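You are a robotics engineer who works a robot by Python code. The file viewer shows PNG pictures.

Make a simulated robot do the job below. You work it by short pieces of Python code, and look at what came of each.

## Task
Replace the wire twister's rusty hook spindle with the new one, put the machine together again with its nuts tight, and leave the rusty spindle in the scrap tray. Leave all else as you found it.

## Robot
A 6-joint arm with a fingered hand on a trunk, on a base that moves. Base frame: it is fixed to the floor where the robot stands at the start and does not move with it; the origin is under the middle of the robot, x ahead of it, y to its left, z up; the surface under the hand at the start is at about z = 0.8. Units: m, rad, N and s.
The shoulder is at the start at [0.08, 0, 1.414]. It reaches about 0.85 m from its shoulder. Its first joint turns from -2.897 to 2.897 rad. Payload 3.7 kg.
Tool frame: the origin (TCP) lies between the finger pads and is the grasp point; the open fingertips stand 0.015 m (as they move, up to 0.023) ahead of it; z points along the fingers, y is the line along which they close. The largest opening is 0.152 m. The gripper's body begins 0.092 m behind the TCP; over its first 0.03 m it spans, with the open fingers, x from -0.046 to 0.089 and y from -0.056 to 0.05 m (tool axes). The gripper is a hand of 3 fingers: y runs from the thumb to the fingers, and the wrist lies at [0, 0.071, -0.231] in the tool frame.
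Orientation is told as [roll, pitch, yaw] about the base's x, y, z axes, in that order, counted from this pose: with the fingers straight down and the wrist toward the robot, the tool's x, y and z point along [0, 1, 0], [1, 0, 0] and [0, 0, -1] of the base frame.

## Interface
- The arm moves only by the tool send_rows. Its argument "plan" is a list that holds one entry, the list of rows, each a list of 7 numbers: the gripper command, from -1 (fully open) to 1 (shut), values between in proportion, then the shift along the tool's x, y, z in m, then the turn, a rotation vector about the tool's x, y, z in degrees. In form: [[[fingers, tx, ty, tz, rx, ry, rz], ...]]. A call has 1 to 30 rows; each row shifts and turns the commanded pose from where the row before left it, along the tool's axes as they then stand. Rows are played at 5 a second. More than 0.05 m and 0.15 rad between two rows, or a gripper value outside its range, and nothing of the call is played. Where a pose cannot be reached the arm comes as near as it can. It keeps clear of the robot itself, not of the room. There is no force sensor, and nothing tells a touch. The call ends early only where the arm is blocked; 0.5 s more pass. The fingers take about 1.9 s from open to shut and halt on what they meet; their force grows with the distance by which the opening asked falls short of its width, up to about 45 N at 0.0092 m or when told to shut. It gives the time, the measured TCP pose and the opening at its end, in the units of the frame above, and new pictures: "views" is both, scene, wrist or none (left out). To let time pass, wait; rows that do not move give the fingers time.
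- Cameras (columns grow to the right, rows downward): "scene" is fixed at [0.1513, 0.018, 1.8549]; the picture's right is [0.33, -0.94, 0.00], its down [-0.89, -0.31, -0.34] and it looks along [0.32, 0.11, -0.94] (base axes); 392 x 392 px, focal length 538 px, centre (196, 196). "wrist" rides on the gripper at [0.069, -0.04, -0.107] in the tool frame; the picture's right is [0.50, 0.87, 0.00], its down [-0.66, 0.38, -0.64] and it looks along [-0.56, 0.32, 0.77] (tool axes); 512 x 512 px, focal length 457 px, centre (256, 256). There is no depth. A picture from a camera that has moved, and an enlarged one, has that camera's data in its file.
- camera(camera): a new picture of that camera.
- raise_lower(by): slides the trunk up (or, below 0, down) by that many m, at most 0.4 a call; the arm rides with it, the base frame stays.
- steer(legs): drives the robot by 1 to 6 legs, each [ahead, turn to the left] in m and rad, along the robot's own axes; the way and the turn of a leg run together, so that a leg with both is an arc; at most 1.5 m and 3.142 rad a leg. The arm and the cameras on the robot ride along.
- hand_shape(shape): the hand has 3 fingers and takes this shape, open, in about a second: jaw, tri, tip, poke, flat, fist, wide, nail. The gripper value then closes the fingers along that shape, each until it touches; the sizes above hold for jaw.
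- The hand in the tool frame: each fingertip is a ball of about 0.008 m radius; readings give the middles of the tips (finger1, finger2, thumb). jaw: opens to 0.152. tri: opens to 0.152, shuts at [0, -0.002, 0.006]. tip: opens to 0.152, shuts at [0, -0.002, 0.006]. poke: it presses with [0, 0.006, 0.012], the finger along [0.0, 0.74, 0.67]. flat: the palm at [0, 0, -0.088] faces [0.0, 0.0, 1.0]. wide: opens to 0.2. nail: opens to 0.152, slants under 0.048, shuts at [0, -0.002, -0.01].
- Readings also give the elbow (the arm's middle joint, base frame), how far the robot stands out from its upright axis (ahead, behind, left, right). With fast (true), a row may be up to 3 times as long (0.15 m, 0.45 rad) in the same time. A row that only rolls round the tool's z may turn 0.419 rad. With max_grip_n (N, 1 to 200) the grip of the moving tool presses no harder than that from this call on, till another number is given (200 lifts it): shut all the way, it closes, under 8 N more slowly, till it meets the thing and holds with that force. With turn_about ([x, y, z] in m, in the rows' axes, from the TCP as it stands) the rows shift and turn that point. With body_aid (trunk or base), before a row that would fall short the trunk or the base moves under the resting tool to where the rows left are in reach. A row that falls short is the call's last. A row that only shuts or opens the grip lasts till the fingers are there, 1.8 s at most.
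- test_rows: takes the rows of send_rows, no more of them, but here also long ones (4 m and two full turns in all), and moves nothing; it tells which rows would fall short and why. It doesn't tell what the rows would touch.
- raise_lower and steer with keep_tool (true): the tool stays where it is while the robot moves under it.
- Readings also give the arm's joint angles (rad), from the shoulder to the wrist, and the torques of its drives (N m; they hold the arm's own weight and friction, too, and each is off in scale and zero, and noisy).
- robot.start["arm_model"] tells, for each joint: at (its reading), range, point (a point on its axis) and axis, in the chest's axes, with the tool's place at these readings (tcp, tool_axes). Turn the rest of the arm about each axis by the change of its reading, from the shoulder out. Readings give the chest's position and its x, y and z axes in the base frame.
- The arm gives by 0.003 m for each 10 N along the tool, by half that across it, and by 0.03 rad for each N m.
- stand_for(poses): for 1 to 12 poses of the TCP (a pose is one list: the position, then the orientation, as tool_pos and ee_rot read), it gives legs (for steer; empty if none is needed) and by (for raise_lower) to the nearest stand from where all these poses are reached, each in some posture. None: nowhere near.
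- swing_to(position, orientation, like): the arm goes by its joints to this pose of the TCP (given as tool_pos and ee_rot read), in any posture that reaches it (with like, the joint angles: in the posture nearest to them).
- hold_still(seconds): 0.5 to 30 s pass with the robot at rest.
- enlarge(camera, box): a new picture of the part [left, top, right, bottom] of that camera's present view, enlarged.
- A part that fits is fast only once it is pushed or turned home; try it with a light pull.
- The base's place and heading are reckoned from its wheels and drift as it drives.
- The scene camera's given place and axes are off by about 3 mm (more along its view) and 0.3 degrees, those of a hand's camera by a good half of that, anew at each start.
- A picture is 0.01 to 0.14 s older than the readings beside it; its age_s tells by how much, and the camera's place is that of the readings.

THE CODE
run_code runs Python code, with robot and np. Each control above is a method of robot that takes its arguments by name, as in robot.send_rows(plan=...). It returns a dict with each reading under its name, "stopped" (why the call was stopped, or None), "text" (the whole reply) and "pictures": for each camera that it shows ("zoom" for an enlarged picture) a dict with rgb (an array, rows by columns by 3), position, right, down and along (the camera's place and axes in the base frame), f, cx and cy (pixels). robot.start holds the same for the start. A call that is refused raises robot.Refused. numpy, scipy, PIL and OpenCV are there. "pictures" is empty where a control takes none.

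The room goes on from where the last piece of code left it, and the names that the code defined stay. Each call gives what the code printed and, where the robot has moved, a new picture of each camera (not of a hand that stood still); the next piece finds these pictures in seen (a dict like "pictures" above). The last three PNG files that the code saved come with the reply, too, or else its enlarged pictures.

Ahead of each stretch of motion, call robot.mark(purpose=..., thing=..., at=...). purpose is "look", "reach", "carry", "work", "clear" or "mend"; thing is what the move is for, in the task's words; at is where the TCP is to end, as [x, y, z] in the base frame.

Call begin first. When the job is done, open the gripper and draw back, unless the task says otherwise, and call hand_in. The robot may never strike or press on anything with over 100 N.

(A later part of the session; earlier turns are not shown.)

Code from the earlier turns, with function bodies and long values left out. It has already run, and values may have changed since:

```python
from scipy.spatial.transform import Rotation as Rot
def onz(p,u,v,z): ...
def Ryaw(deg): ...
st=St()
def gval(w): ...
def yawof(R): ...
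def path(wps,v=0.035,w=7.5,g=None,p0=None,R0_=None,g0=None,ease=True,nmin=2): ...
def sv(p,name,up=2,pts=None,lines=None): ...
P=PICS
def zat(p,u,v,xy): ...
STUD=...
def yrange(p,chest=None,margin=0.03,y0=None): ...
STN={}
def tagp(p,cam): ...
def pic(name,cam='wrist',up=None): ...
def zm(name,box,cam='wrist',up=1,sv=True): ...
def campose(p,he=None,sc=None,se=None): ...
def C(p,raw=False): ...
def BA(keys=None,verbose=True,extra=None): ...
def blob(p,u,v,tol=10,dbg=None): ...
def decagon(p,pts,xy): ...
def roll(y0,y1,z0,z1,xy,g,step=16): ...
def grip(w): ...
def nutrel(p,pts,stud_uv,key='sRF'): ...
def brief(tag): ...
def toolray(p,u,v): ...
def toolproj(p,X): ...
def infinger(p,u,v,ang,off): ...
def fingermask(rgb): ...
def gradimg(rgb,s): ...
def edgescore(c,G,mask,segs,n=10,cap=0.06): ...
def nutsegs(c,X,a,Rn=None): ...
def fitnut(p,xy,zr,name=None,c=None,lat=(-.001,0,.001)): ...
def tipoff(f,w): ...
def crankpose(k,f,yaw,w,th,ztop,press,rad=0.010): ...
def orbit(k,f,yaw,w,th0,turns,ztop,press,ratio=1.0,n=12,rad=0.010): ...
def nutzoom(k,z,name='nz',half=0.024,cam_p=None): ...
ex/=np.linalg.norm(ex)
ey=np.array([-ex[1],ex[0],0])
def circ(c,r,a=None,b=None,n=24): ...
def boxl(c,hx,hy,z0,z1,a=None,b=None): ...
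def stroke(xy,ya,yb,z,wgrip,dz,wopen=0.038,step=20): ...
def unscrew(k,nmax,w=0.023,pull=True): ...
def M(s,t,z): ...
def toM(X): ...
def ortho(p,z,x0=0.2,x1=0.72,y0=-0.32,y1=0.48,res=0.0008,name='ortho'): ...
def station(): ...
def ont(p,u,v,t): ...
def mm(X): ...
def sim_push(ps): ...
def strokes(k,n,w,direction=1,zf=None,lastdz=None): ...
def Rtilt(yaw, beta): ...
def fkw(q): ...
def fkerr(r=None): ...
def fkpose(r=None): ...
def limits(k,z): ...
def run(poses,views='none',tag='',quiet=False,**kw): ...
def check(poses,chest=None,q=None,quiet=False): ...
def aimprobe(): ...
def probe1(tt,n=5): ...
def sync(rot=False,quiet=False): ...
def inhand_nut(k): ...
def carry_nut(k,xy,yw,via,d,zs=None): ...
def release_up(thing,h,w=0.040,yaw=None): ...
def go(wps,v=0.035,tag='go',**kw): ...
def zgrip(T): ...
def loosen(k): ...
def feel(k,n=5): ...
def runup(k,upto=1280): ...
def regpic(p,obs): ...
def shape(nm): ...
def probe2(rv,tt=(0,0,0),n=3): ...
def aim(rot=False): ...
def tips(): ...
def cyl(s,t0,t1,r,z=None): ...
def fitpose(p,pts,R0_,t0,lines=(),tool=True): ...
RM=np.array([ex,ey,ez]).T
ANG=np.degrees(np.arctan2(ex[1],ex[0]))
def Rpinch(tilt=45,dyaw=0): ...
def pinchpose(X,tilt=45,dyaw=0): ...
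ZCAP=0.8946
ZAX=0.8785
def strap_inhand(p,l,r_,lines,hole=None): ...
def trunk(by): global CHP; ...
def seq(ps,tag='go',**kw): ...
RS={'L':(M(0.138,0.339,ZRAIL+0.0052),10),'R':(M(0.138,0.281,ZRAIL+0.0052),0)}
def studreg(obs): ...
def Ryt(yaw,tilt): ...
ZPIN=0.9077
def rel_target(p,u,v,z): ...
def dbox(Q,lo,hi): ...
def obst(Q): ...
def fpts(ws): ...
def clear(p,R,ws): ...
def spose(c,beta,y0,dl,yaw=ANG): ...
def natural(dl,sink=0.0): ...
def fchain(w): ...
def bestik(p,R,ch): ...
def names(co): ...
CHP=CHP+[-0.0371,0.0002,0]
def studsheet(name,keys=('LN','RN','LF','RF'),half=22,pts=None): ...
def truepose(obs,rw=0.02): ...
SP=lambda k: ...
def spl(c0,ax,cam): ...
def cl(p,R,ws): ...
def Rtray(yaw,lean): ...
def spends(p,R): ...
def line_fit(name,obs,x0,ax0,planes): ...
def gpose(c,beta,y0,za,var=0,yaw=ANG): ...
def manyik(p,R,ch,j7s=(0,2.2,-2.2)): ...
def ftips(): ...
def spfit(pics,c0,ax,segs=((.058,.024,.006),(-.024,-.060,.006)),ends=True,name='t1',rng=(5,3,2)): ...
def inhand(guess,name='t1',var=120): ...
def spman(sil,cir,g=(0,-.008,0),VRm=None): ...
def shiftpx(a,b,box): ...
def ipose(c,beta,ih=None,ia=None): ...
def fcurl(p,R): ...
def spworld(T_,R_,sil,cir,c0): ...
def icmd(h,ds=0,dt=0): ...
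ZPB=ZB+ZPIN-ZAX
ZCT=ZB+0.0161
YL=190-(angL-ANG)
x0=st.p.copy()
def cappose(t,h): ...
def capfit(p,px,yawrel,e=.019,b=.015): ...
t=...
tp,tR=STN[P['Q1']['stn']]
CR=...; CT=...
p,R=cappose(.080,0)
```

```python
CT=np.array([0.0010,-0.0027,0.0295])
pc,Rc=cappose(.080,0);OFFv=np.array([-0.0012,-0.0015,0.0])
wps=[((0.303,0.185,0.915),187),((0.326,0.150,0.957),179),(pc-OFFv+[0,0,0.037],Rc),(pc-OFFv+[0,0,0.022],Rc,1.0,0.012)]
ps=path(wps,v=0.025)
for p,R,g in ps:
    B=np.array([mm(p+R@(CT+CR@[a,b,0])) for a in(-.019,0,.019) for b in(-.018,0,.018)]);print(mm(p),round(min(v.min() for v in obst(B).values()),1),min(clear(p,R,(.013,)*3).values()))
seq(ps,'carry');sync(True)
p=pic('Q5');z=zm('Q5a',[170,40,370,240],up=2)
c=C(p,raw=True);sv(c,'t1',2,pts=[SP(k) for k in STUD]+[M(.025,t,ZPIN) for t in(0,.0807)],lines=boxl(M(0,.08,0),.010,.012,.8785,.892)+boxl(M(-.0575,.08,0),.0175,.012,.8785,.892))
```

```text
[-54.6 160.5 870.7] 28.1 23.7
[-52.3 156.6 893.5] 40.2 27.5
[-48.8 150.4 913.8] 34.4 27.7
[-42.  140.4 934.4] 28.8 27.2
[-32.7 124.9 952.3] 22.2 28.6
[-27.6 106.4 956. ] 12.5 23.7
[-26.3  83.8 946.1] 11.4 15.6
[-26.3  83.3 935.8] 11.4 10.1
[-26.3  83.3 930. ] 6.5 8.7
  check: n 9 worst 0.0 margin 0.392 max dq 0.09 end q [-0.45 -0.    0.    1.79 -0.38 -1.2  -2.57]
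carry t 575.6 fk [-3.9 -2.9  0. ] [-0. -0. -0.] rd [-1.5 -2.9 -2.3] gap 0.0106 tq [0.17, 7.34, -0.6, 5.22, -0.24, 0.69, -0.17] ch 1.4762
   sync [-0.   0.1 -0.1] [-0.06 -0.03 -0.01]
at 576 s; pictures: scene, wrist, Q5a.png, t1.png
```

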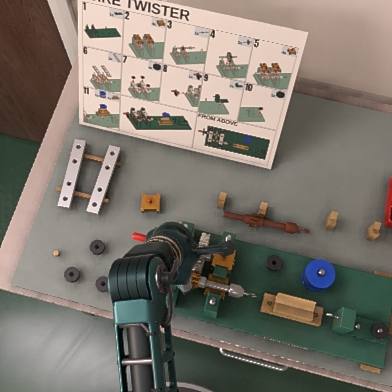

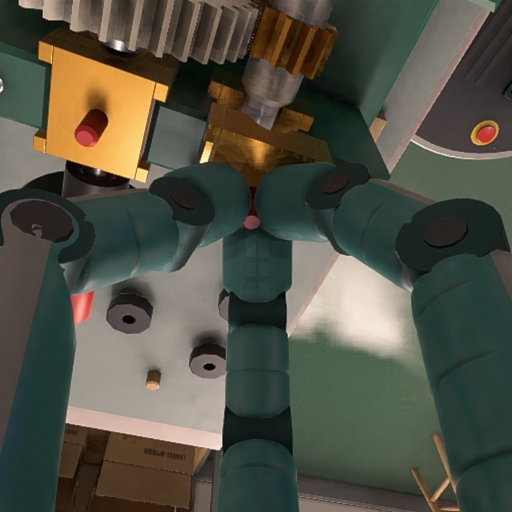

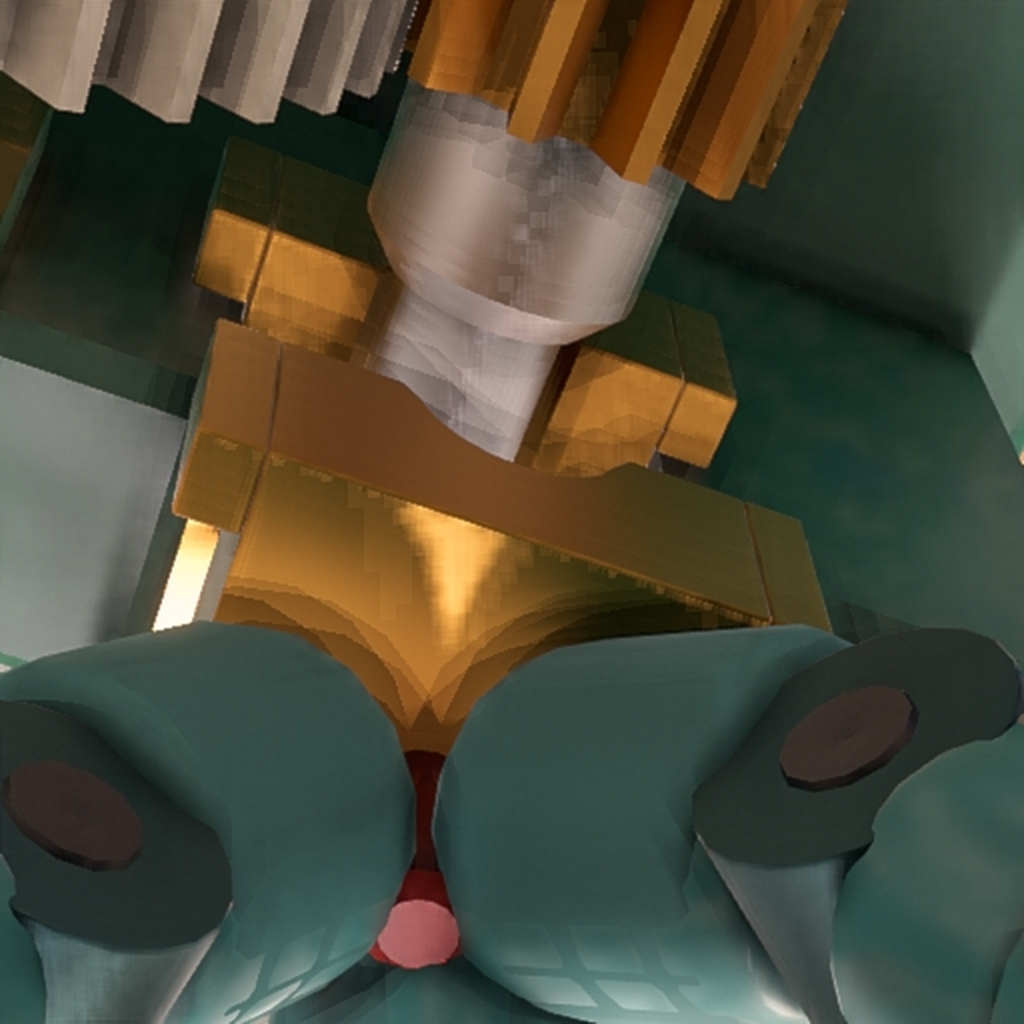

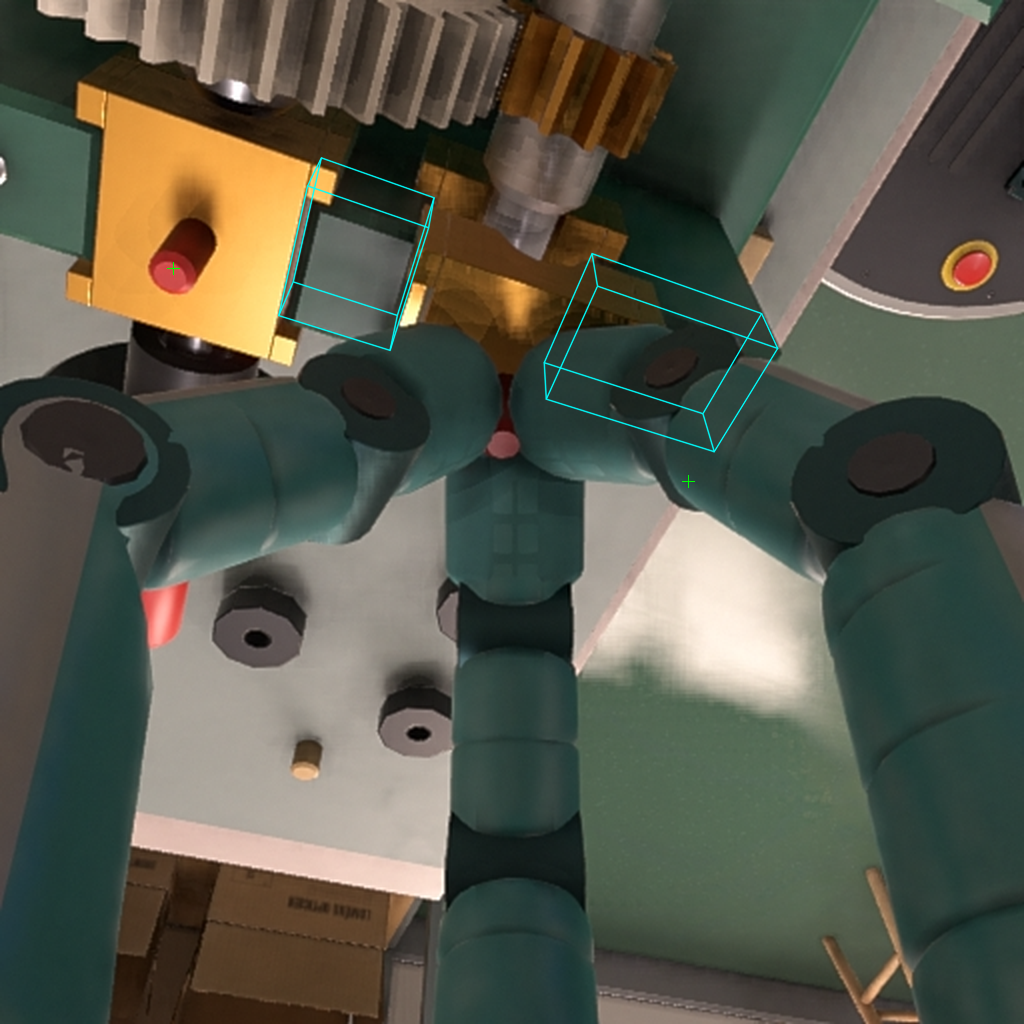

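```python
z=P['Q5a'];h2=lambda d:{k:(v[0]/2,v[1]/2) for k,v in d.items()}
def lowerobs(z,t,px):
    mod=dict(e=(.019,-.018),s=(.015,-.018),ei=(.019,-.0128),s2=(-.015,-.018),e2=(-.019,-.018),ei2=(-.019,-.0128))
    return [(z,M(-.025+mod[k][0],t+mod[k][1],ZAX),v[0]/2,v[1]/2) for k,v in px.items()]
obs=lowerobs(z,.080,dict(e=(210,208),s=(272,231),ei=(195,281),s2=(685,380),e2=(737,398),ei2=(706,467)))
Tt,Rt=truepose(obs,rw=0.1)
pq=P['Q5']
Tt2,Rt2=truepose(obs+[(pq,M(.025,.0807,ZPIN),171/2,276/2),(pq,M(.044,.0627,ZCAP),80/2,82/2),(pq,M(.006,.0987,ZCAP),290/2,365/2),(pq,M(.044,.0987,ZCAP),66/2,297/2)],rw=0.1)
R,t=capfit(z,h2(dict(eb=(219,321),sb=(282,342),sb2=(747,502),eb2=(799,520),et=(201,431),st=(270,453),st2=(772,620),ei=(172,512),si=(238,532),pin=(418,932))),YL-ANG)
for T_,R_ in((Tt,Rt),(Tt2,Rt2)):
    print('cap bottom centre',mm(T_+R_@t),mm(T_+R_@CT),'rot',np.degrees(Rot.from_matrix(RM.T@R_@R).as_rotvec()).round(1))
```

```text
true-aim (s,t,z) mm [-3.1 -2.6 -1. ] rot deg [ 0.12 -0.05 -0.04] true-stn [ 0.5 -0.4 -1. ] res 0.23
true-aim (s,t,z) mm [-3.2 -2.5 -1.4] rot deg [ 0.13 -0.06 -0.02] true-stn [ 0.3 -0.2 -1.4] res 0.37
res 3.0 bottom centre in tool [ 1.2 -2.9 29.1] rot vs nominal [ 1.  -0.1 -0.6]
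cap bottom centre [-26.6  78.7 899.8] [-26.7  78.9 899.4] rot [ 0.1 -0.3  0. ]
cap bottom centre [-26.7  78.9 899.4] [-26.8  79.1 899. ] rot [ 0.1 -0.4  0.1]
at 576 s; pictures: none, as the robot has not moved
```

```python
x1=st.p+ex*0.0013+ey*0.0008
ps=[(x1+[0,0,-d],st.R,1.0) for d in (0.001,0.004,0.007,0.010)]
run(ps,quiet=True);brief('in');ftips();z=zm('Q6a',[170,40,370,240],up=2)
```

```text
in t 576.8 fk [-2.9 -1.3 -0.2] [0.  0.  0.1] rd [-1.3 -2.6 -1.4] gap 0.0098 tq [-0.24, 6.83, -0.06, 6.05, -0.31, 0.69, -0.13] ch 1.4761
   rho [ 9.   6.5 11.3] z [4.7 4.3 3.4] ang [ 28. 153. -88.]
at 577 s; pictures: scene, wrist, Q6a.png
```

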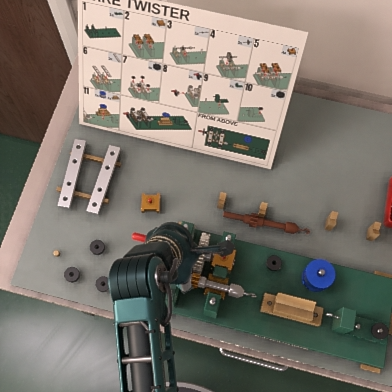

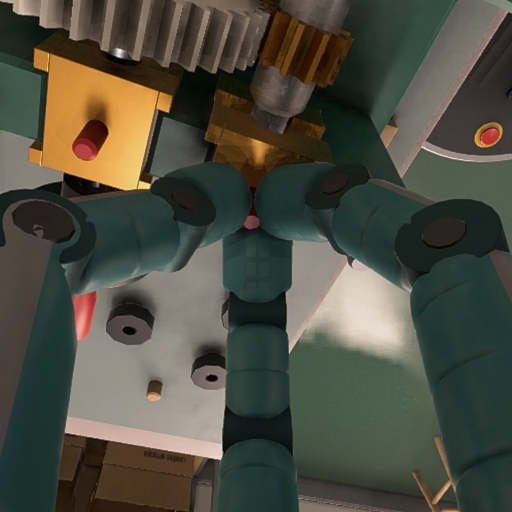

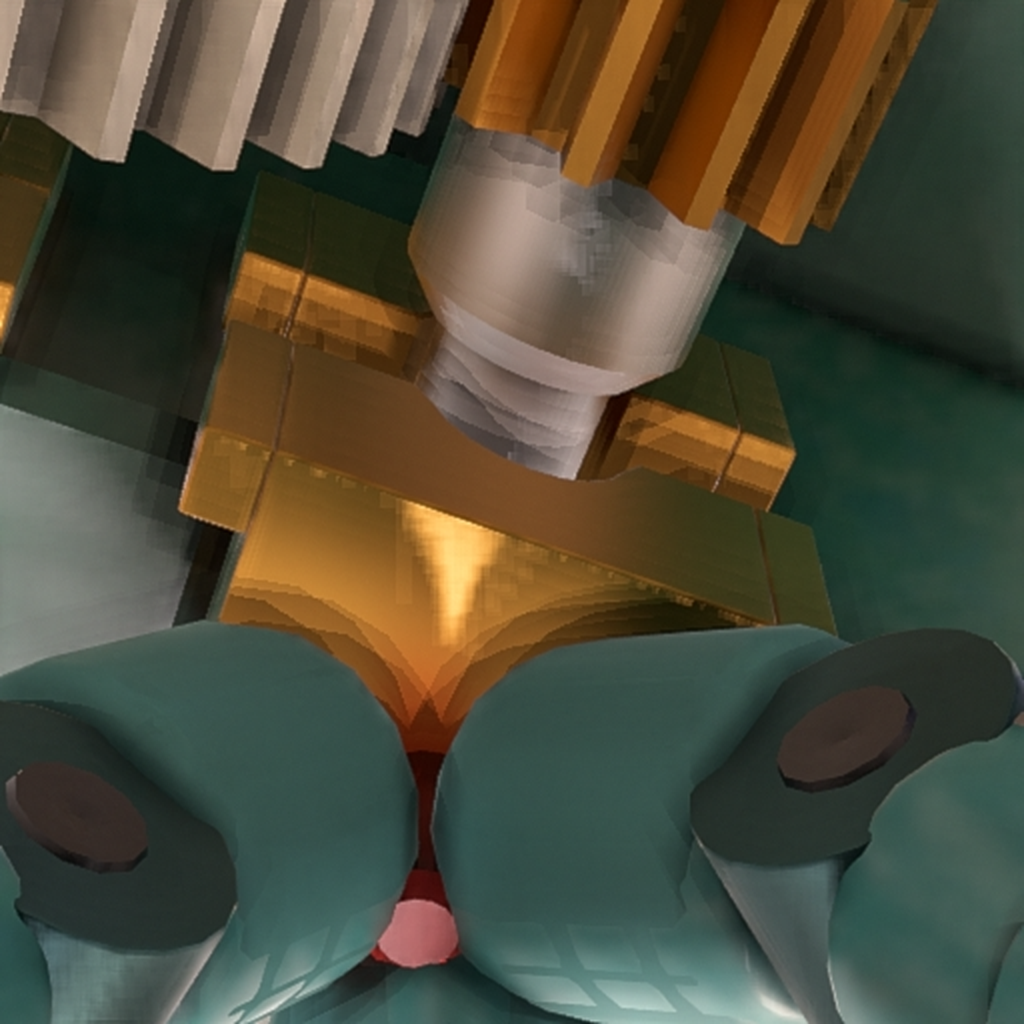

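```python
x1=st.p-ex*0.0006-ey*0.0005
ps=[(x1+[0,0,-d],st.R,1.0) for d in (0.003,0.006,0.009,0.0112,0.012)]
run(ps,quiet=True);brief('seat');ftips();z=zm('Q7a',[170,40,370,240],up=2)
```

```text
seat t 578.4 fk [-3.  -1.3  1.1] [-0.   0.   0.2] rd [-1.4 -1.   0.2] gap 0.0101 tq [-0.25, 5.74, -0.87, 4.99, -0.16, 0.6, -0.08] ch 1.4762
   rho [ 9.   6.5 11.3] z [4.7 4.3 3.4] ang [ 28. 153. -88.]
at 578 s; pictures: scene, wrist, Q7a.png
```

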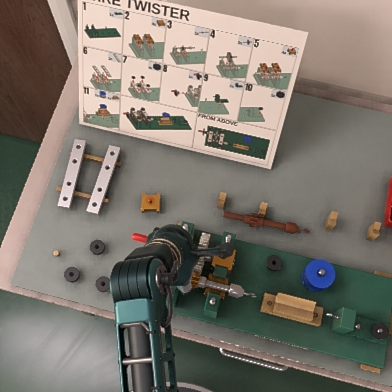

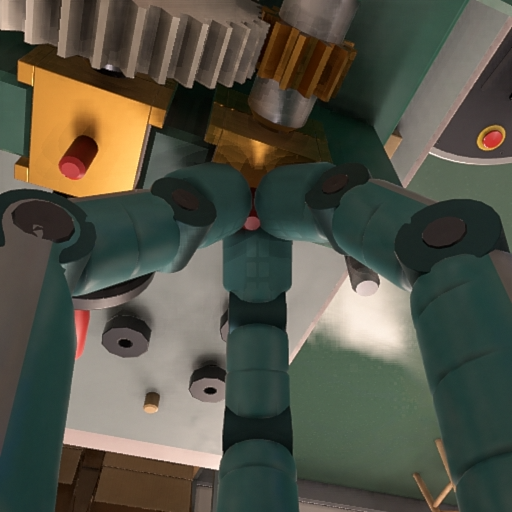

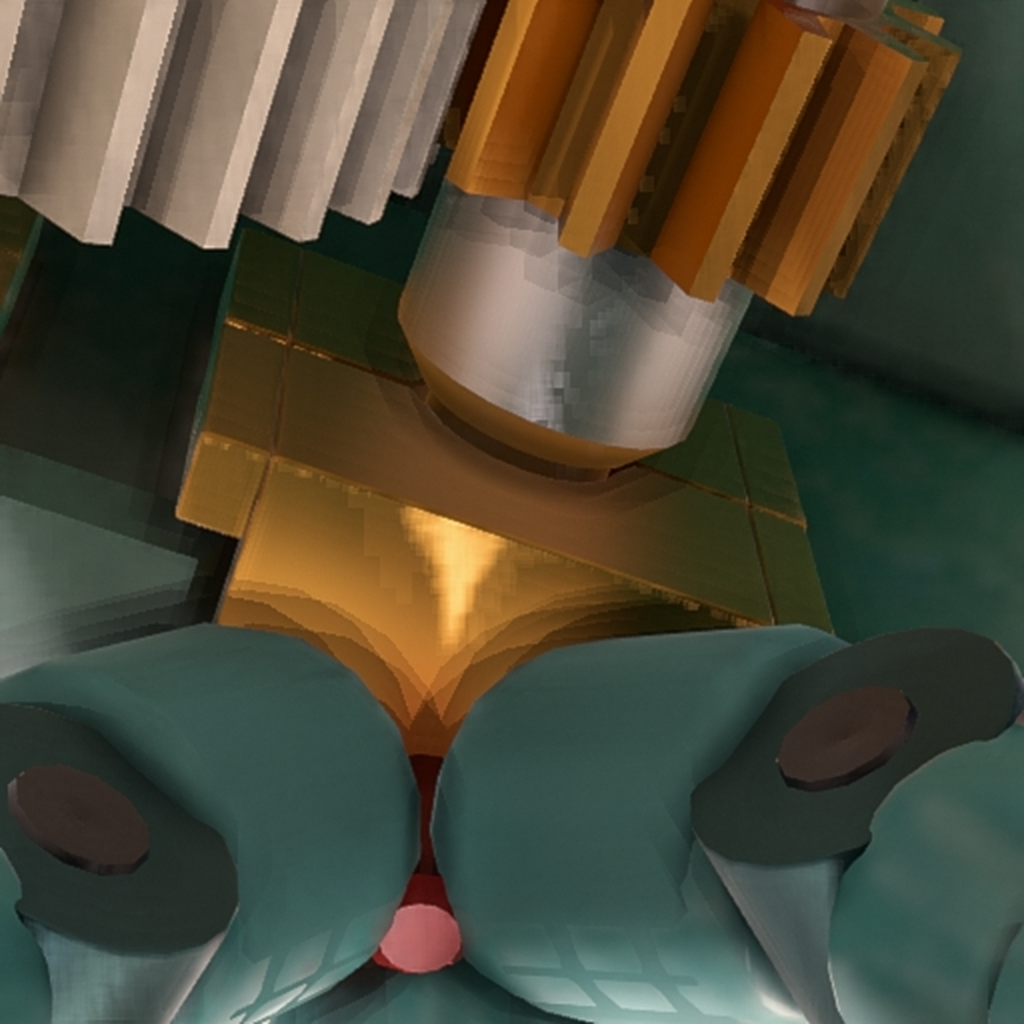

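```python
zc=zm('SC4',[131,182,171,222],'scene',up=2)
```

```text
at 578 s; pictures: SC4.png
```

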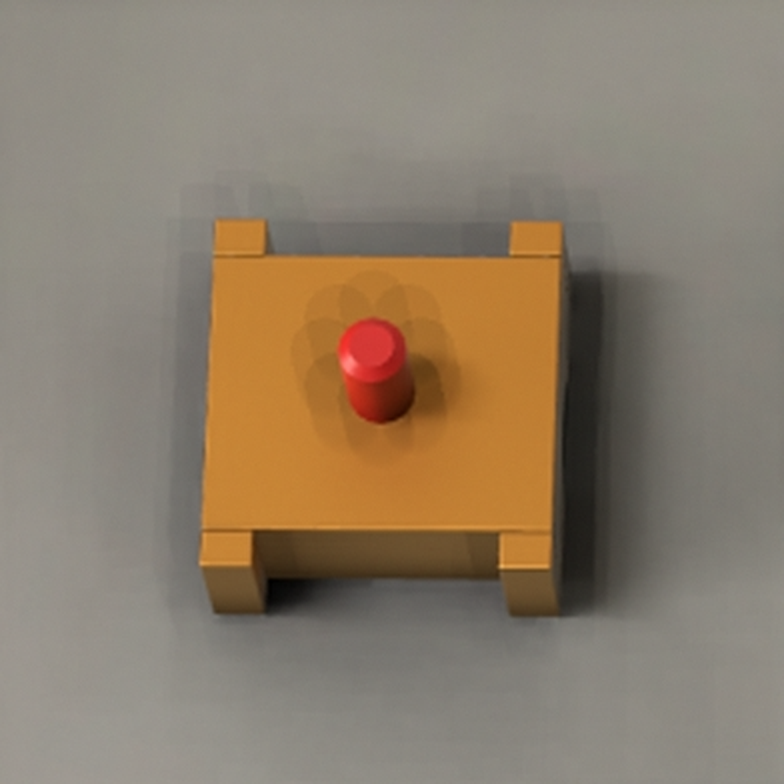

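```python
c=C(zc)
Xp=onz(c,372/2,343/2,ZPB);q=[onz(c,u/2,v/2,ZCT) for u,v in((214,256),(560,258),(202,530),(552,532))]
d=(q[0]-q[1])+(q[2]-q[3]);angR=np.degrees(np.arctan2(-d[0],d[1]));print(Xp,'angle',angR)
PR=np.array([*Xp[:2],ZPB]);sync(True);x0=st.p.copy();YG=184
print(manyik(PR+[0.002,0.001,0.002],Ryaw(YG),CHP,(-2.3,)))
psa=[(x0+[0,0,.001],st.R,1.0),(x0+[0,0,.0035],st.R,gval(0.023))]
psa+=path([(x0+[0,0,.032],None)],p0=psa[-1][0],g0=psa[-1][2],v=0.014,ease=False)
psb=path([((0.375,0.165,0.955),178),((0.445,0.212,0.925),YG),(PR+[0.002,0.001,0.032],YG)],p0=psa[-1][0],g0=psa[-1][2],v=0.033)
for p,R,g in psb: print(mm(p),min(clear(p,R,(.023,)*3).values()))
check(psa+psb)
```

```text
[0.4657 0.2199 0.8419] angle 19.14390762124677
   sync [0.1 0.3 0. ] [0.02 0.02 0.  ]
(0.0062, array([-0.49,  0.84,  0.  ,  0.03, -0.87, -0.31, -1.97]))
[-14.7  94.4 946.2] 20.8
[  7.3 113.5 953.7] 35.4
[ 30.8 130.3 954.3] 40.9
[ 57.9 146.7 946.9] 39.1
[ 83.4 160.1 934.1] 41.0
[101.2 167.3 917.8] 45.2
[114.  171.5 890.3] 41.6
[118.6 172.1 873.9] 37.2
  check: n 13 worst 0.0 margin 0.385 max dq 0.25 end q [-0.49  0.59  0.    0.69 -0.43 -0.67 -2.46]
at 578 s; pictures: scene, wrist
```

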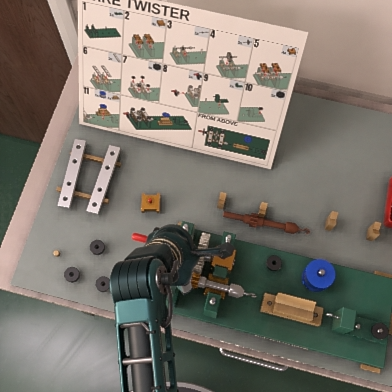

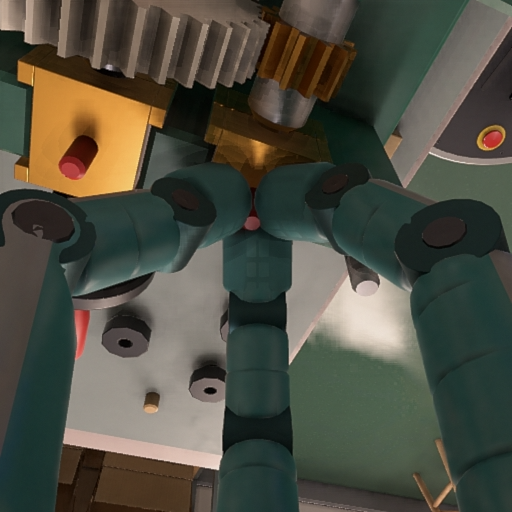

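```python
tests=dict(capB=(PR+[0,0,.002],Ryaw(YG)),capM=(M(-.025,0,ZPIN),Ryaw(170)),capMh=(M(-.025,0,.97),Ryaw(170)),
  sL=pinchpose(RS['L'][0],45,10),sR=pinchpose(RS['R'][0],45,0),sLh=pinchpose(RS['L'][0]+[0,0,.04],45,10),mL=pinchpose(M(0,.08,.900)),mLh=pinchpose(M(0,.08,.95)),mR=pinchpose(M(0,0,.900)),mRh=pinchpose(M(0,0,.95)))
for k,(p,R) in tests.items():
    out=[]
    for chz in (1.478,1.44,1.40,1.36,1.32,1.28,1.24):
        e,q=manyik(p,R,[CHP[0],0,chz],(-1.5,));out.append('%.2f:%s'%(chz,'j2 %.2f j4 %.2f j6 %.2f'%(q[1],q[3],q[5]) if e<2e-4 else '--'))
    print(k,' | '.join(out))
```

```text
capB 1.48:-- | 1.44:j2 0.56 j4 0.78 j6 -0.73 | 1.40:j2 0.51 j4 1.03 j6 -0.91 | 1.36:j2 0.49 j4 1.20 j6 -1.06 | 1.32:j2 0.50 j4 1.34 j6 -1.20 | 1.28:j2 0.53 j4 1.45 j6 -1.33 | 1.24:j2 0.57 j4 1.53 j6 -1.45
capM 1.48:j2 -0.05 j4 1.77 j6 -1.06 | 1.44:j2 -0.04 j4 1.90 j6 -1.20 | 1.40:j2 -0.01 j4 2.03 j6 -1.35 | 1.36:j2 0.03 j4 2.14 j6 -1.50 | 1.32:j2 0.10 j4 2.23 j6 -1.66 | 1.28:j2 0.18 j4 2.31 j6 -1.82 | 1.24:j2 0.28 j4 2.38 j6 -1.98
capMh 1.48:j2 -0.03 j4 1.98 j6 -1.29 | 1.44:j2 0.01 j4 2.09 j6 -1.43 | 1.40:j2 0.06 j4 2.19 j6 -1.59 | 1.36:j2 0.14 j4 2.28 j6 -1.75 | 1.32:j2 0.24 j4 2.35 j6 -1.91 | 1.28:-- | 1.24:--
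sL 1.48:-- | 1.44:-- | 1.40:-- | 1.36:-- | 1.32:-- | 1.28:j2 0.81 j4 0.72 j6 -1.62 | 1.24:j2 0.80 j4 0.91 j6 -1.75
sR 1.48:-- | 1.44:-- | 1.40:-- | 1.36:-- | 1.32:j2 0.75 j4 0.71 j6 -1.62 | 1.28:j2 0.71 j4 0.93 j6 -1.77 | 1.24:j2 0.71 j4 1.07 j6 -1.88
sLh 1.48:-- | 1.44:-- | 1.40:-- | 1.36:-- | 1.32:j2 0.81 j4 0.72 j6 -1.62 | 1.28:j2 0.80 j4 0.91 j6 -1.75 | 1.24:j2 0.81 j4 1.04 j6 -1.86
mL 1.48:j2 -0.04 j4 1.61 j6 -1.60 | 1.44:j2 -0.05 j4 1.76 j6 -1.71 | 1.40:j2 -0.04 j4 1.90 j6 -1.82 | 1.36:j2 -0.01 j4 2.03 j6 -1.94 | 1.32:-- | 1.28:-- | 1.24:--
mLh 1.48:j2 -0.05 j4 1.81 j6 -1.74 | 1.44:j2 -0.03 j4 1.94 j6 -1.85 | 1.40:j2 -0.00 j4 2.06 j6 -1.97 | 1.36:-- | 1.32:-- | 1.28:-- | 1.24:--
mR 1.48:j2 -0.14 j4 1.71 j6 -1.42 | 1.44:j2 -0.15 j4 1.86 j6 -1.54 | 1.40:j2 -0.14 j4 2.00 j6 -1.65 | 1.36:j2 -0.11 j4 2.13 j6 -1.78 | 1.32:j2 -0.06 j4 2.24 j6 -1.90 | 1.28:-- | 1.24:--
mRh 1.48:j2 -0.14 j4 1.90 j6 -1.57 | 1.44:j2 -0.13 j4 2.04 j6 -1.68 | 1.40:j2 -0.10 j4 2.16 j6 -1.81 | 1.36:j2 -0.04 j4 2.27 j6 -1.93 | 1.32:-- | 1.28:-- | 1.24:--
at 578 s; pictures: none, as the robot has not moved
```

```python
DT=-0.058
robot.mark(purpose='clear',thing='left upper bearing half of the spindle',at=list(psa[-1][0]))
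seq(psa,'up')
robot.mark(purpose='reach',thing='right upper bearing half of the spindle',at=list(PR+[0,0,.002]))
go([((0.385,0.17,0.953),179),(PR+[0.002,0.001,0.032-DT],YG)],v=0.033);trunk(DT);sync(True);tips()
p=zm('Q8',[170,90,340,260]);z=zm('SM17',[155,245,225,315],'scene',up=2)
```

```text
check: n 5 worst 0.0 margin 0.421 max dq 0.03 end q [-0.46  0.    0.    1.82 -0.38 -1.23 -2.58]
up t 579.9 fk [-2.7 -1.1  0.8] [ 0.  -0.1 -0. ] rd [-1.2 -0.1 -0.6] gap 0.0228 tq [-0.47, 6.22, -0.74, 5.53, -0.3, 0.45, -0.14] ch 1.4761
  check: n 7 worst 0.0 margin 0.377 max dq 0.19 end q [-0.49  0.51  0.    1.06 -0.33 -0.94 -2.61]
go t 581.8 fk [-3.9 -1.5 -0.2] [0.1 0.1 0. ] rd [-1.2 -1.2 -0.4] gap 0.0228 tq [-0.33, 12.44, -0.39, 5.07, -0.16, 0.61, -0.18] ch 1.4762
trunk t 583.0 fk [-3.7 -1.4  0.4] [ 0.2 -0.1  0. ] rd [-2.9 -1.7 -0.9] gap 0.0228 tq [0.65, 13.09, -0.7, 5.37, -0.22, 0.61, -0.09] ch 1.4197
   sync [-1.1 -0.4 -0.5] [ 0.01 -0.02 -0.  ]
   tips rho [19.7 19.5 18.9] ang [ 31. 149. -90.] z [5.9 5.9 5.9]
at 583 s; pictures: scene, wrist, Q8.png, SM17.png
```

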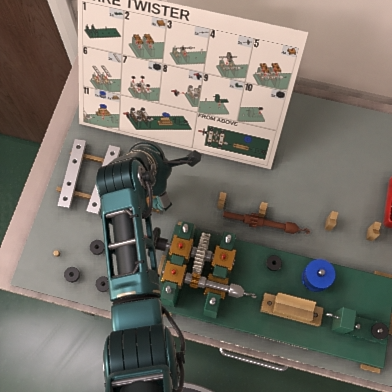

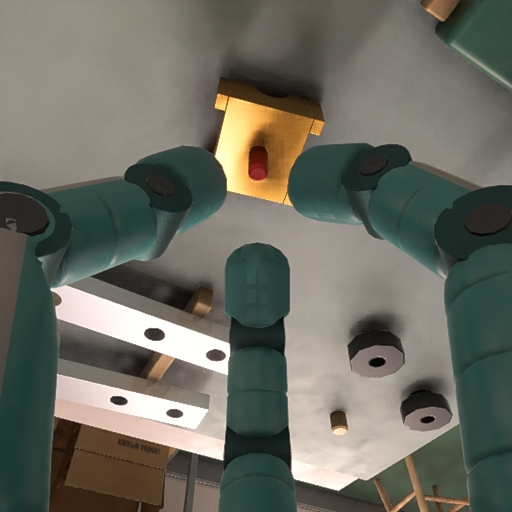

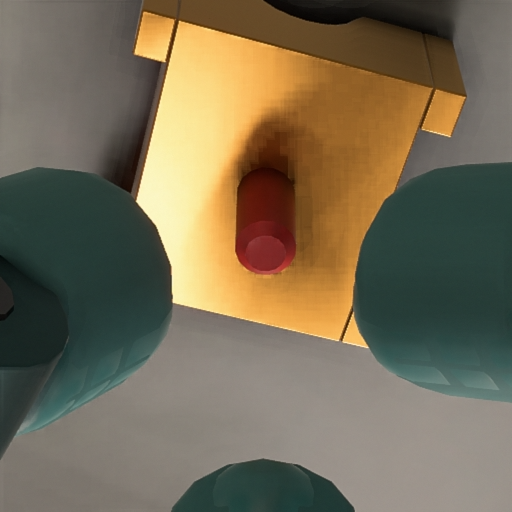

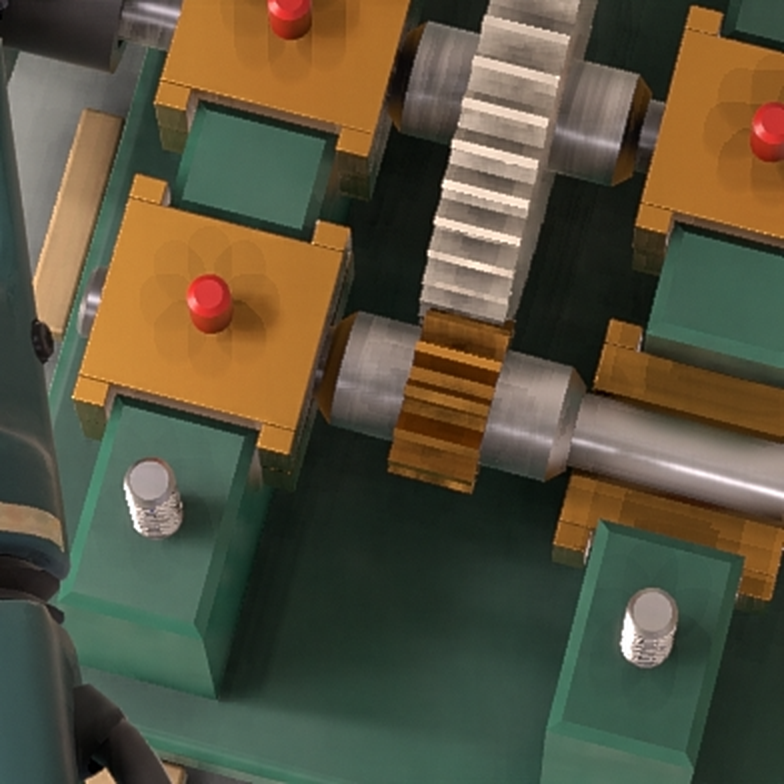

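```python
YRr=YG-(angR-ANG)
R,t=capfit(P['Q8'],dict(et=(142,12),st=(178,20),st2=(433,89),et2=(466,96),ei=(135,53),ei2=(451,137),lt2=(341,342),pin=(266,252)),YRr-ANG)
tp,tR=STN[P['Q8']['stn']];print('bottom on bench',(tp+tR@t).round(4))
X=rel_target(P['Q8'],266,252,ZPB);print(X-st.p)
zg=ZPB+0.0032
X=np.array([X[0]-0.0008,X[1]-0.0006,zg])
go([((X[0],X[1],zg+0.012),YG),(X,YG)],v=0.012);sync()
p=zm('Q9',[170,130,340,300])
```

```text
res 2.3 bottom centre in tool [ 0.7  0.1 61. ] rot vs nominal [-0.7  0.1 -0. ]
bottom on bench [0.4643 0.2192 0.813 ]
seen at [114.8 171.2 841.9] station-aim [-2.4 -0.8  0.5]
[-0.0003  0.0001 -0.0315]
  check: n 4 worst 0.0 margin 0.395 max dq 0.05 end q [-0.49  0.52  0.    0.93 -0.36 -0.83 -2.56]
go t 584.1 fk [-3.3 -1.1  0.2] [ 0.3 -0.   0.1] rd [-2.2 -2.2 -1.4] gap 0.0228 tq [-0.35, 12.15, -1.16, 5.13, -0.21, 0.45, -0.04] ch 1.4198
   sync [ 0.1 -0.  -0.1]
at 584 s; pictures: scene, wrist, Q9.png
```

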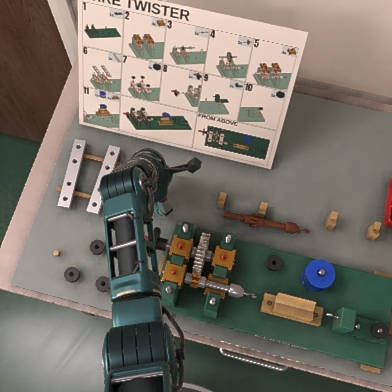

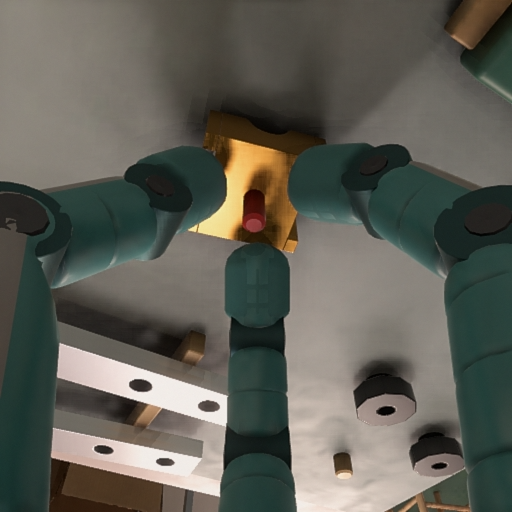

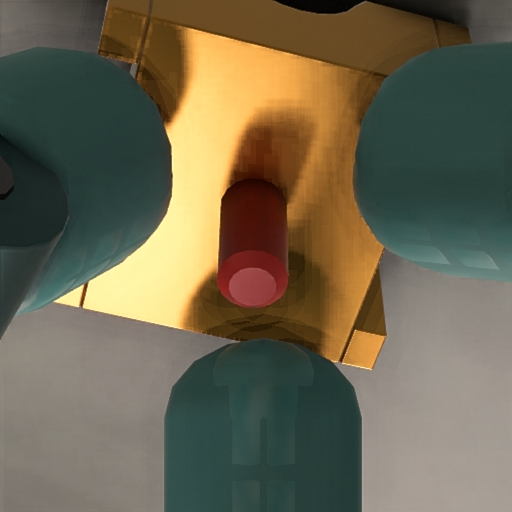

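```python
X=rel_target(P['Q9'],253,286,ZPB);d=(X-st.p)*[1,1,0];print(d)
X=st.p+d*0.7
run([(X,st.R,gval(0.012)),(X,st.R,1.0),(X,st.R,1.0)],tag='grip',quiet=True,max_grip_n=14);brief('grip');ftips();sync()
robot.mark(purpose='carry',thing='right upper bearing half of the spindle',at=list(M(-.025,0,ZPIN+.002)))
run(path([(st.p+[0,0,0.015],None)],v=0.007,ease=False),quiet=True);brief('lift');sync();tips()
p=zm('Q10',[170,90,340,260])
```

```text
seen at [113.9 171.8 841.9] station-aim [-3.  -0.8  0.1]
[ 0.0004  0.0013 -0.    ]
grip t 585.7 fk [-2.5 -1.2  0.5] [ 0.3 -0.2 -0. ] rd [-2.2 -1.9 -0.2] gap 0.0082 tq [-0.67, 12.88, -0.41, 5.29, -0.08, 0.57, -0.15] ch 1.4198
   rho [ 8.8  9.2 10.2] z [4.5 4.7 4.8] ang [ 25. 146. -89.]
   sync [-0.1  0.1  0. ] 
lift t 586.8 fk [-2.7 -1.5 -0.1] [ 0.2 -0.1 -0. ] rd [-0.4 -0.9 -1.6] gap 0.0077 tq [0.01, 13.15, -0.62, 5.34, -0.21, 0.64, -0.09] ch 1.4198
   sync [0. 0. 0.] 
   tips rho [9.  8.8 9. ] ang [ 26. 154. -90.] z [3.8 3.8 4.8]
at 587 s; pictures: scene, wrist, Q10.png
```

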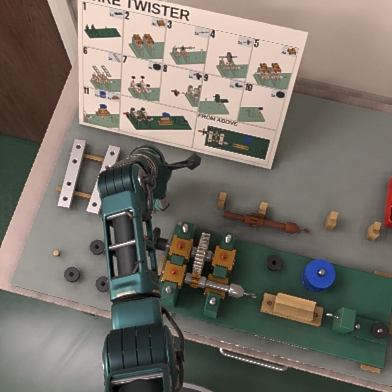

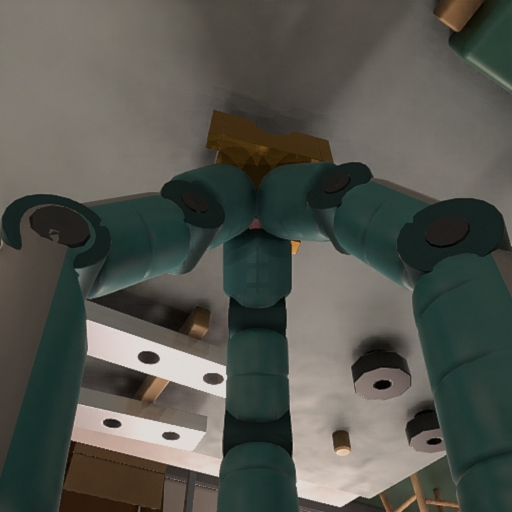

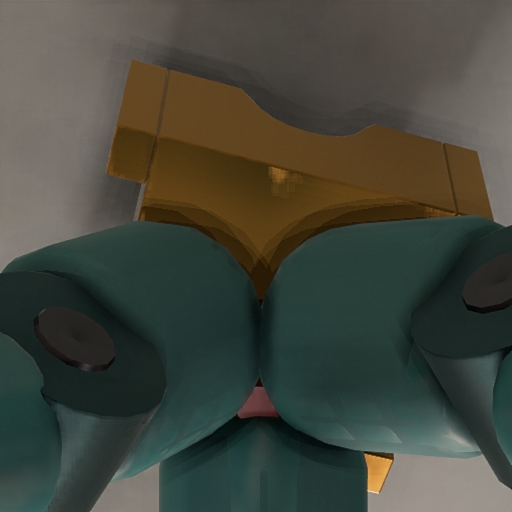

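```python
CR,CT=capfit(P['Q10'],dict(eb=(132,59),sb=(168,68),sb2=(444,143),eb2=(477,152),et=(119,126),st=(159,136),st2=(458,214),ei=(107,174),si=(146,182),le2=(379,493)),YRr-ANG)
pc,Rc=cappose(0.0,0);print(mm(pc),yawof(Rc),np.degrees(np.arccos(-Rc[2,2])))
OFFv=np.array([-0.0025,-0.0020,-0.0005])
wps=[((0.457,0.205,0.93),182),((0.41,0.135,0.972),177),((0.352,0.058,0.968),172),(pc-OFFv+[0,0,0.037],Rc),(pc-OFFv+[0,0,0.022],Rc,1.0,0.012)]
ps=path(wps,v=0.028)
mn=[]
for p,R,g in ps:
    B=np.array([mm(p+R@(CT+CR@[a,b,0])) for a in np.linspace(-.019,.019,5) for b in np.linspace(-.018,.018,5)]);mn.append(min(v.min() for v in obst(B).values()));print(mm(p),round(mn[-1],1),min(clear(p,R,(.013,)*3).values()))
assert min(mn)>4
seq(ps,'carry');sync(True)
p=pic('Q11');z=zm('Q11a',[170,40,370,240],up=2)
```

```text
res 2.2 bottom centre in tool [ 0.1 -0.2 31.7] rot vs nominal [ 0.   0.7 -0.4]
[-25.5   0.2 910.2] 170.06987470362054 0.673526227464987
[116.2 171.6 876. ] 31.3 41.3
[112.8 166.4 904.8] 57.5 47.3
[107.5 158.4 927.3] 48.2 49.2
[ 98.3 146.  944.6] 38.7 43.5
[ 82.7 126.3 960. ] 23.4 34.4
[ 64.4 103.9 970.1] 15.2 31.7
[ 47.   83.2 972. ] 16.9 33.0
[ 27.8  62.2 971.5] 18.5 37.2
[  8.4  41.2 970.3] 20.5 36.6
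[ -8.4  21.8 968.3] 20.3 39.1
[-22.    3.2 951.8] 13.6 21.4
[-22.9   2.  937.5] 11.8 12.9
[-22.9   2.  932.7] 7.0 11.4
  check: n 13 worst 0.0 margin 0.167 max dq 0.15 end q [-0.18 -0.01  0.    2.04 -0.23 -1.36 -2.81]
carry t 589.9 fk [-2.   0.   0.6] [-0.1 -0.1  0. ] rd [-0.7 -1.1 -1.1] gap 0.0081 tq [-0.51, 6.04, -0.06, 5.31, -0.2, 0.73, -0.11] ch 1.4198
   sync [ 0.1 -0.1  0.2] [0.03 0.02 0.06]
at 590 s; pictures: scene, wrist, Q11a.png
```

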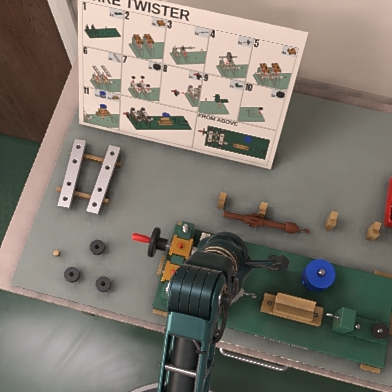

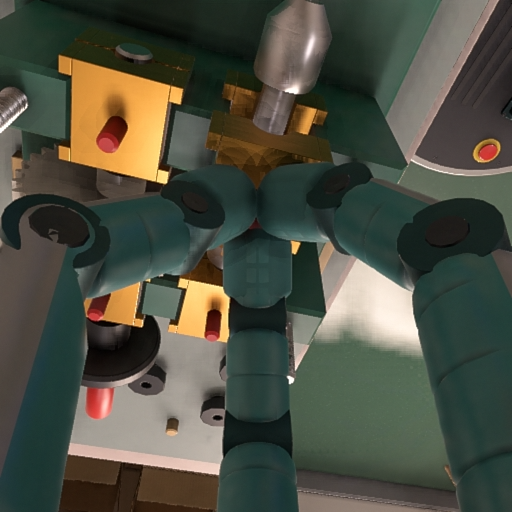

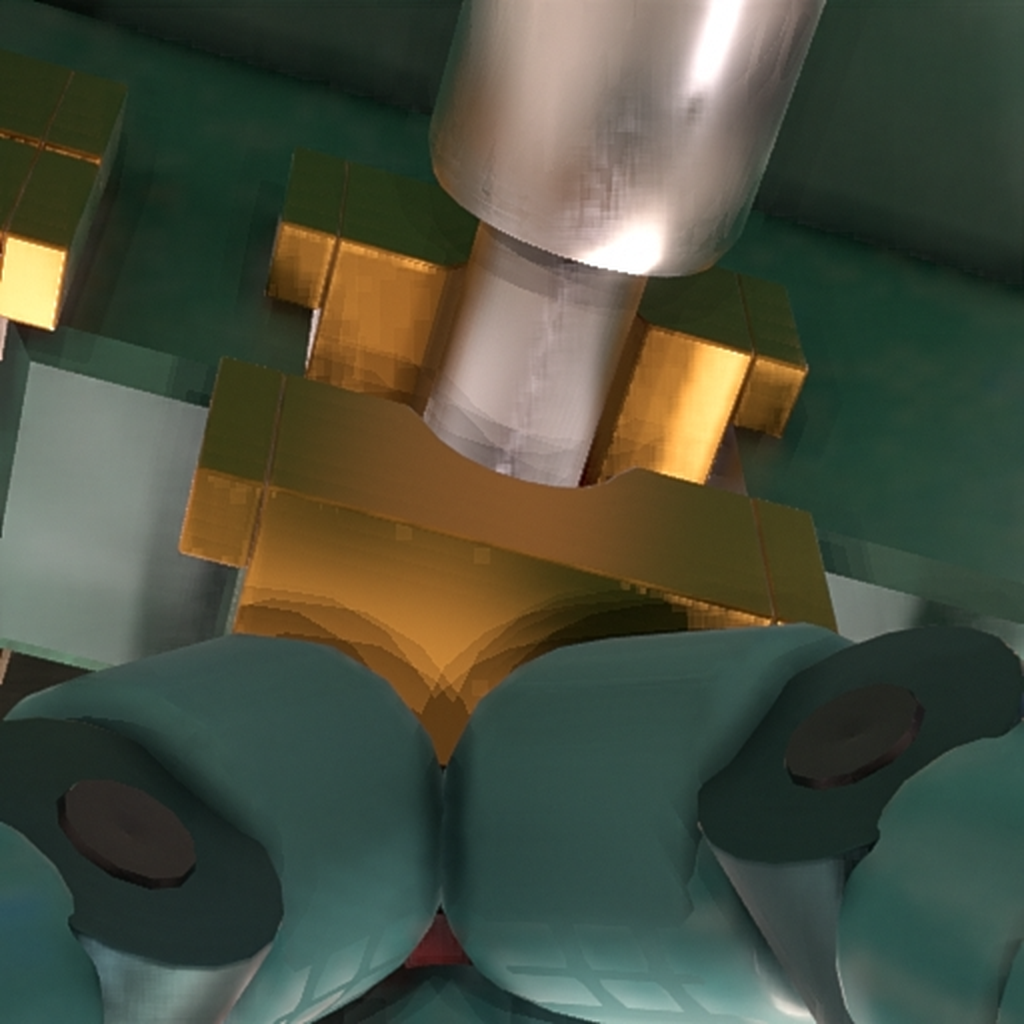

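```python
z=P['Q11a'];pq=P['Q11']
obs=lowerobs(z,.0,dict(e=(281,222),s=(338,236),ei=(268,296),s2=(752,354),e2=(807,368),ei2=(780,436)))
Tt,Rt=truepose(obs,rw=0.1)
Tt2,Rt2=truepose([(pq,M(-.025,.080,ZPIN),212.5,334),(pq,SP('LN'),291,380),(z,M(.0077,-.010,.894),31/2,363/2),(pq,M(.025,.0807,ZPIN),96,314)],rw=0.1)
R,t=capfit(z,h2(dict(eb=(221,357),sb=(285,373),sb2=(752,497),eb2=(809,513),et=(199,469),st=(267,486),st2=(776,619),ei=(179,553),si=(246,570))),YRr-ANG)
for T_,R_ in((Tt,Rt),(Tt2,Rt2)):
    print('cap bottom centre',mm(T_+R_@t),mm(T_+R_@CT),'rot',np.degrees(Rot.from_matrix(RM.T@R_@R).as_rotvec()).round(1))
```

```text
true-aim (s,t,z) mm [-1. -1.  0.] rot deg [-0.03 -0.15 -0.07] true-stn [ 1.  -1.1 -0.1] res 0.19
true-aim (s,t,z) mm [-0.7  0.7 -1.2] rot deg [-0.02 -0.14 -0.09] true-stn [ 1.3  0.6 -1.4] res 0.95
res 1.0 bottom centre in tool [ 0.1 -0.3 31.3] rot vs nominal [ 0.3  0.6 -0.3]
cap bottom centre [-23.    0.6 901.6] [-23.1   0.7 901.2] rot [ 0.3 -0.2  0.1]
cap bottom centre [-22.7   2.3 900.3] [-22.9   2.4 900. ] rot [ 0.3 -0.2  0.1]
at 590 s; pictures: none, as the robot has not moved
```

```python
x1=st.p-ex*0.0023-ey*0.0014
ps=[(x1+[0,0,-d],st.R,1.0) for d in (0.001,0.004,0.008,0.0115)]
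run(ps,quiet=True);brief('in');ftips();z=zm('Q12a',[170,40,370,240],up=2)
```

```text
in t 591.1 fk [-1.4 -0.7 -0.3] [-0.1 -0.2 -0.1] rd [ 0.3 -0.3 -1.4] gap 0.008 tq [-0.47, 6.01, -0.36, 5.69, -0.14, 0.71, -0.12] ch 1.4198
   rho [8.3 9.  9.1] z [4.2 4.3 5.7] ang [ 27. 154. -88.]
at 591 s; pictures: scene, wrist, Q12a.png
```

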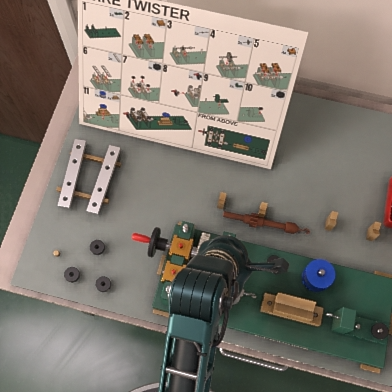

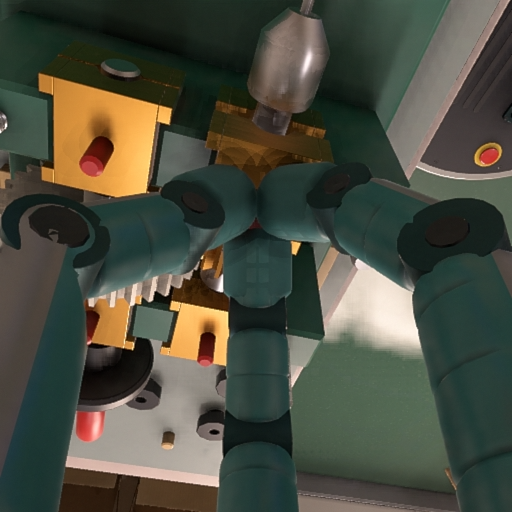

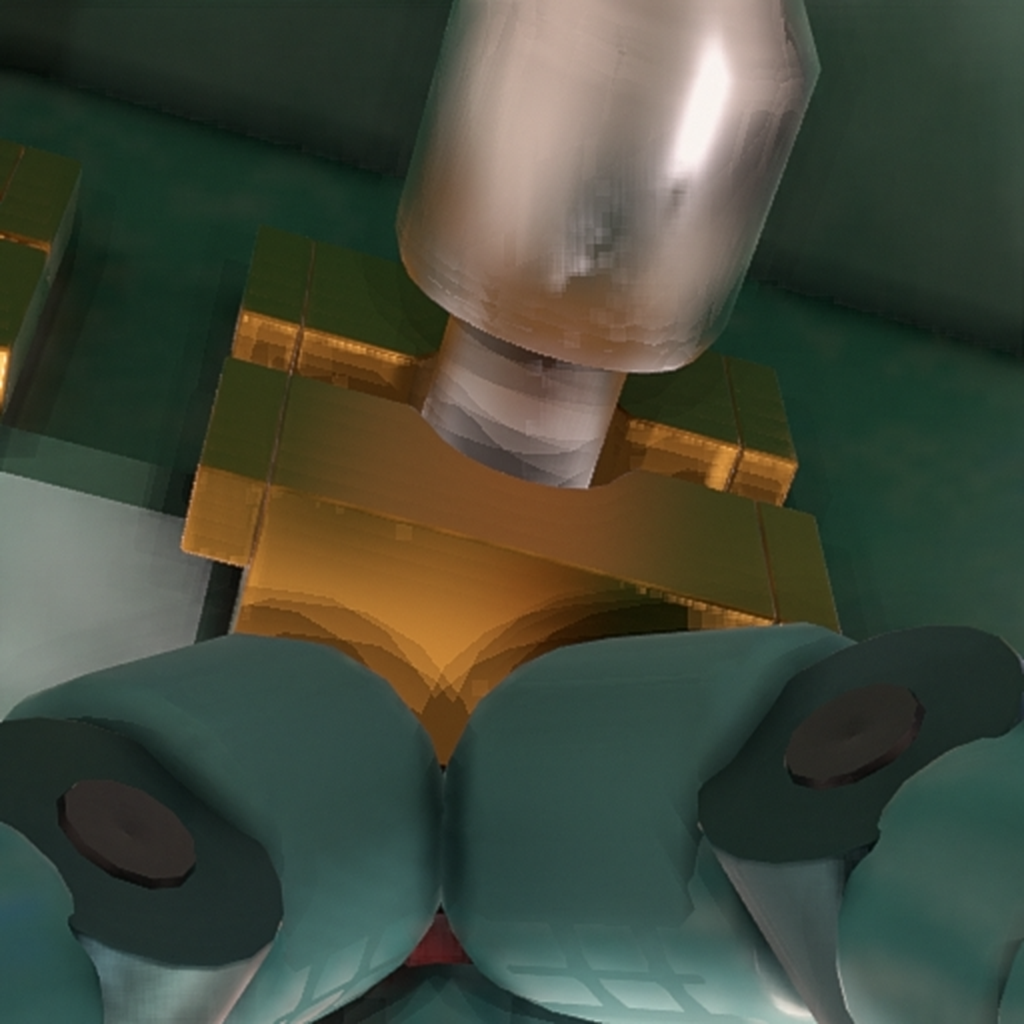

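```python
x1=st.p-ex*0.0005
ps=[(x1+[0,0,-d],st.R,1.0) for d in (0.003,0.006,0.009,0.0108)]
run(ps,quiet=True);brief('seat');z=zm('Q13a',[170,40,370,240],up=2)
zr=zm('SR5',[45,130,135,220],'scene',up=3)
```

```text
seat t 592.2 fk [-2.6 -0.7  0.3] [-0.1 -0.3  0. ] rd [-1.1 -0.8 -0.7] gap 0.0077 tq [-0.08, 4.71, -0.25, 3.99, -0.43, 0.31, -0.17] ch 1.4198
at 592 s; pictures: scene, wrist, Q13a.png, SR5.png
```

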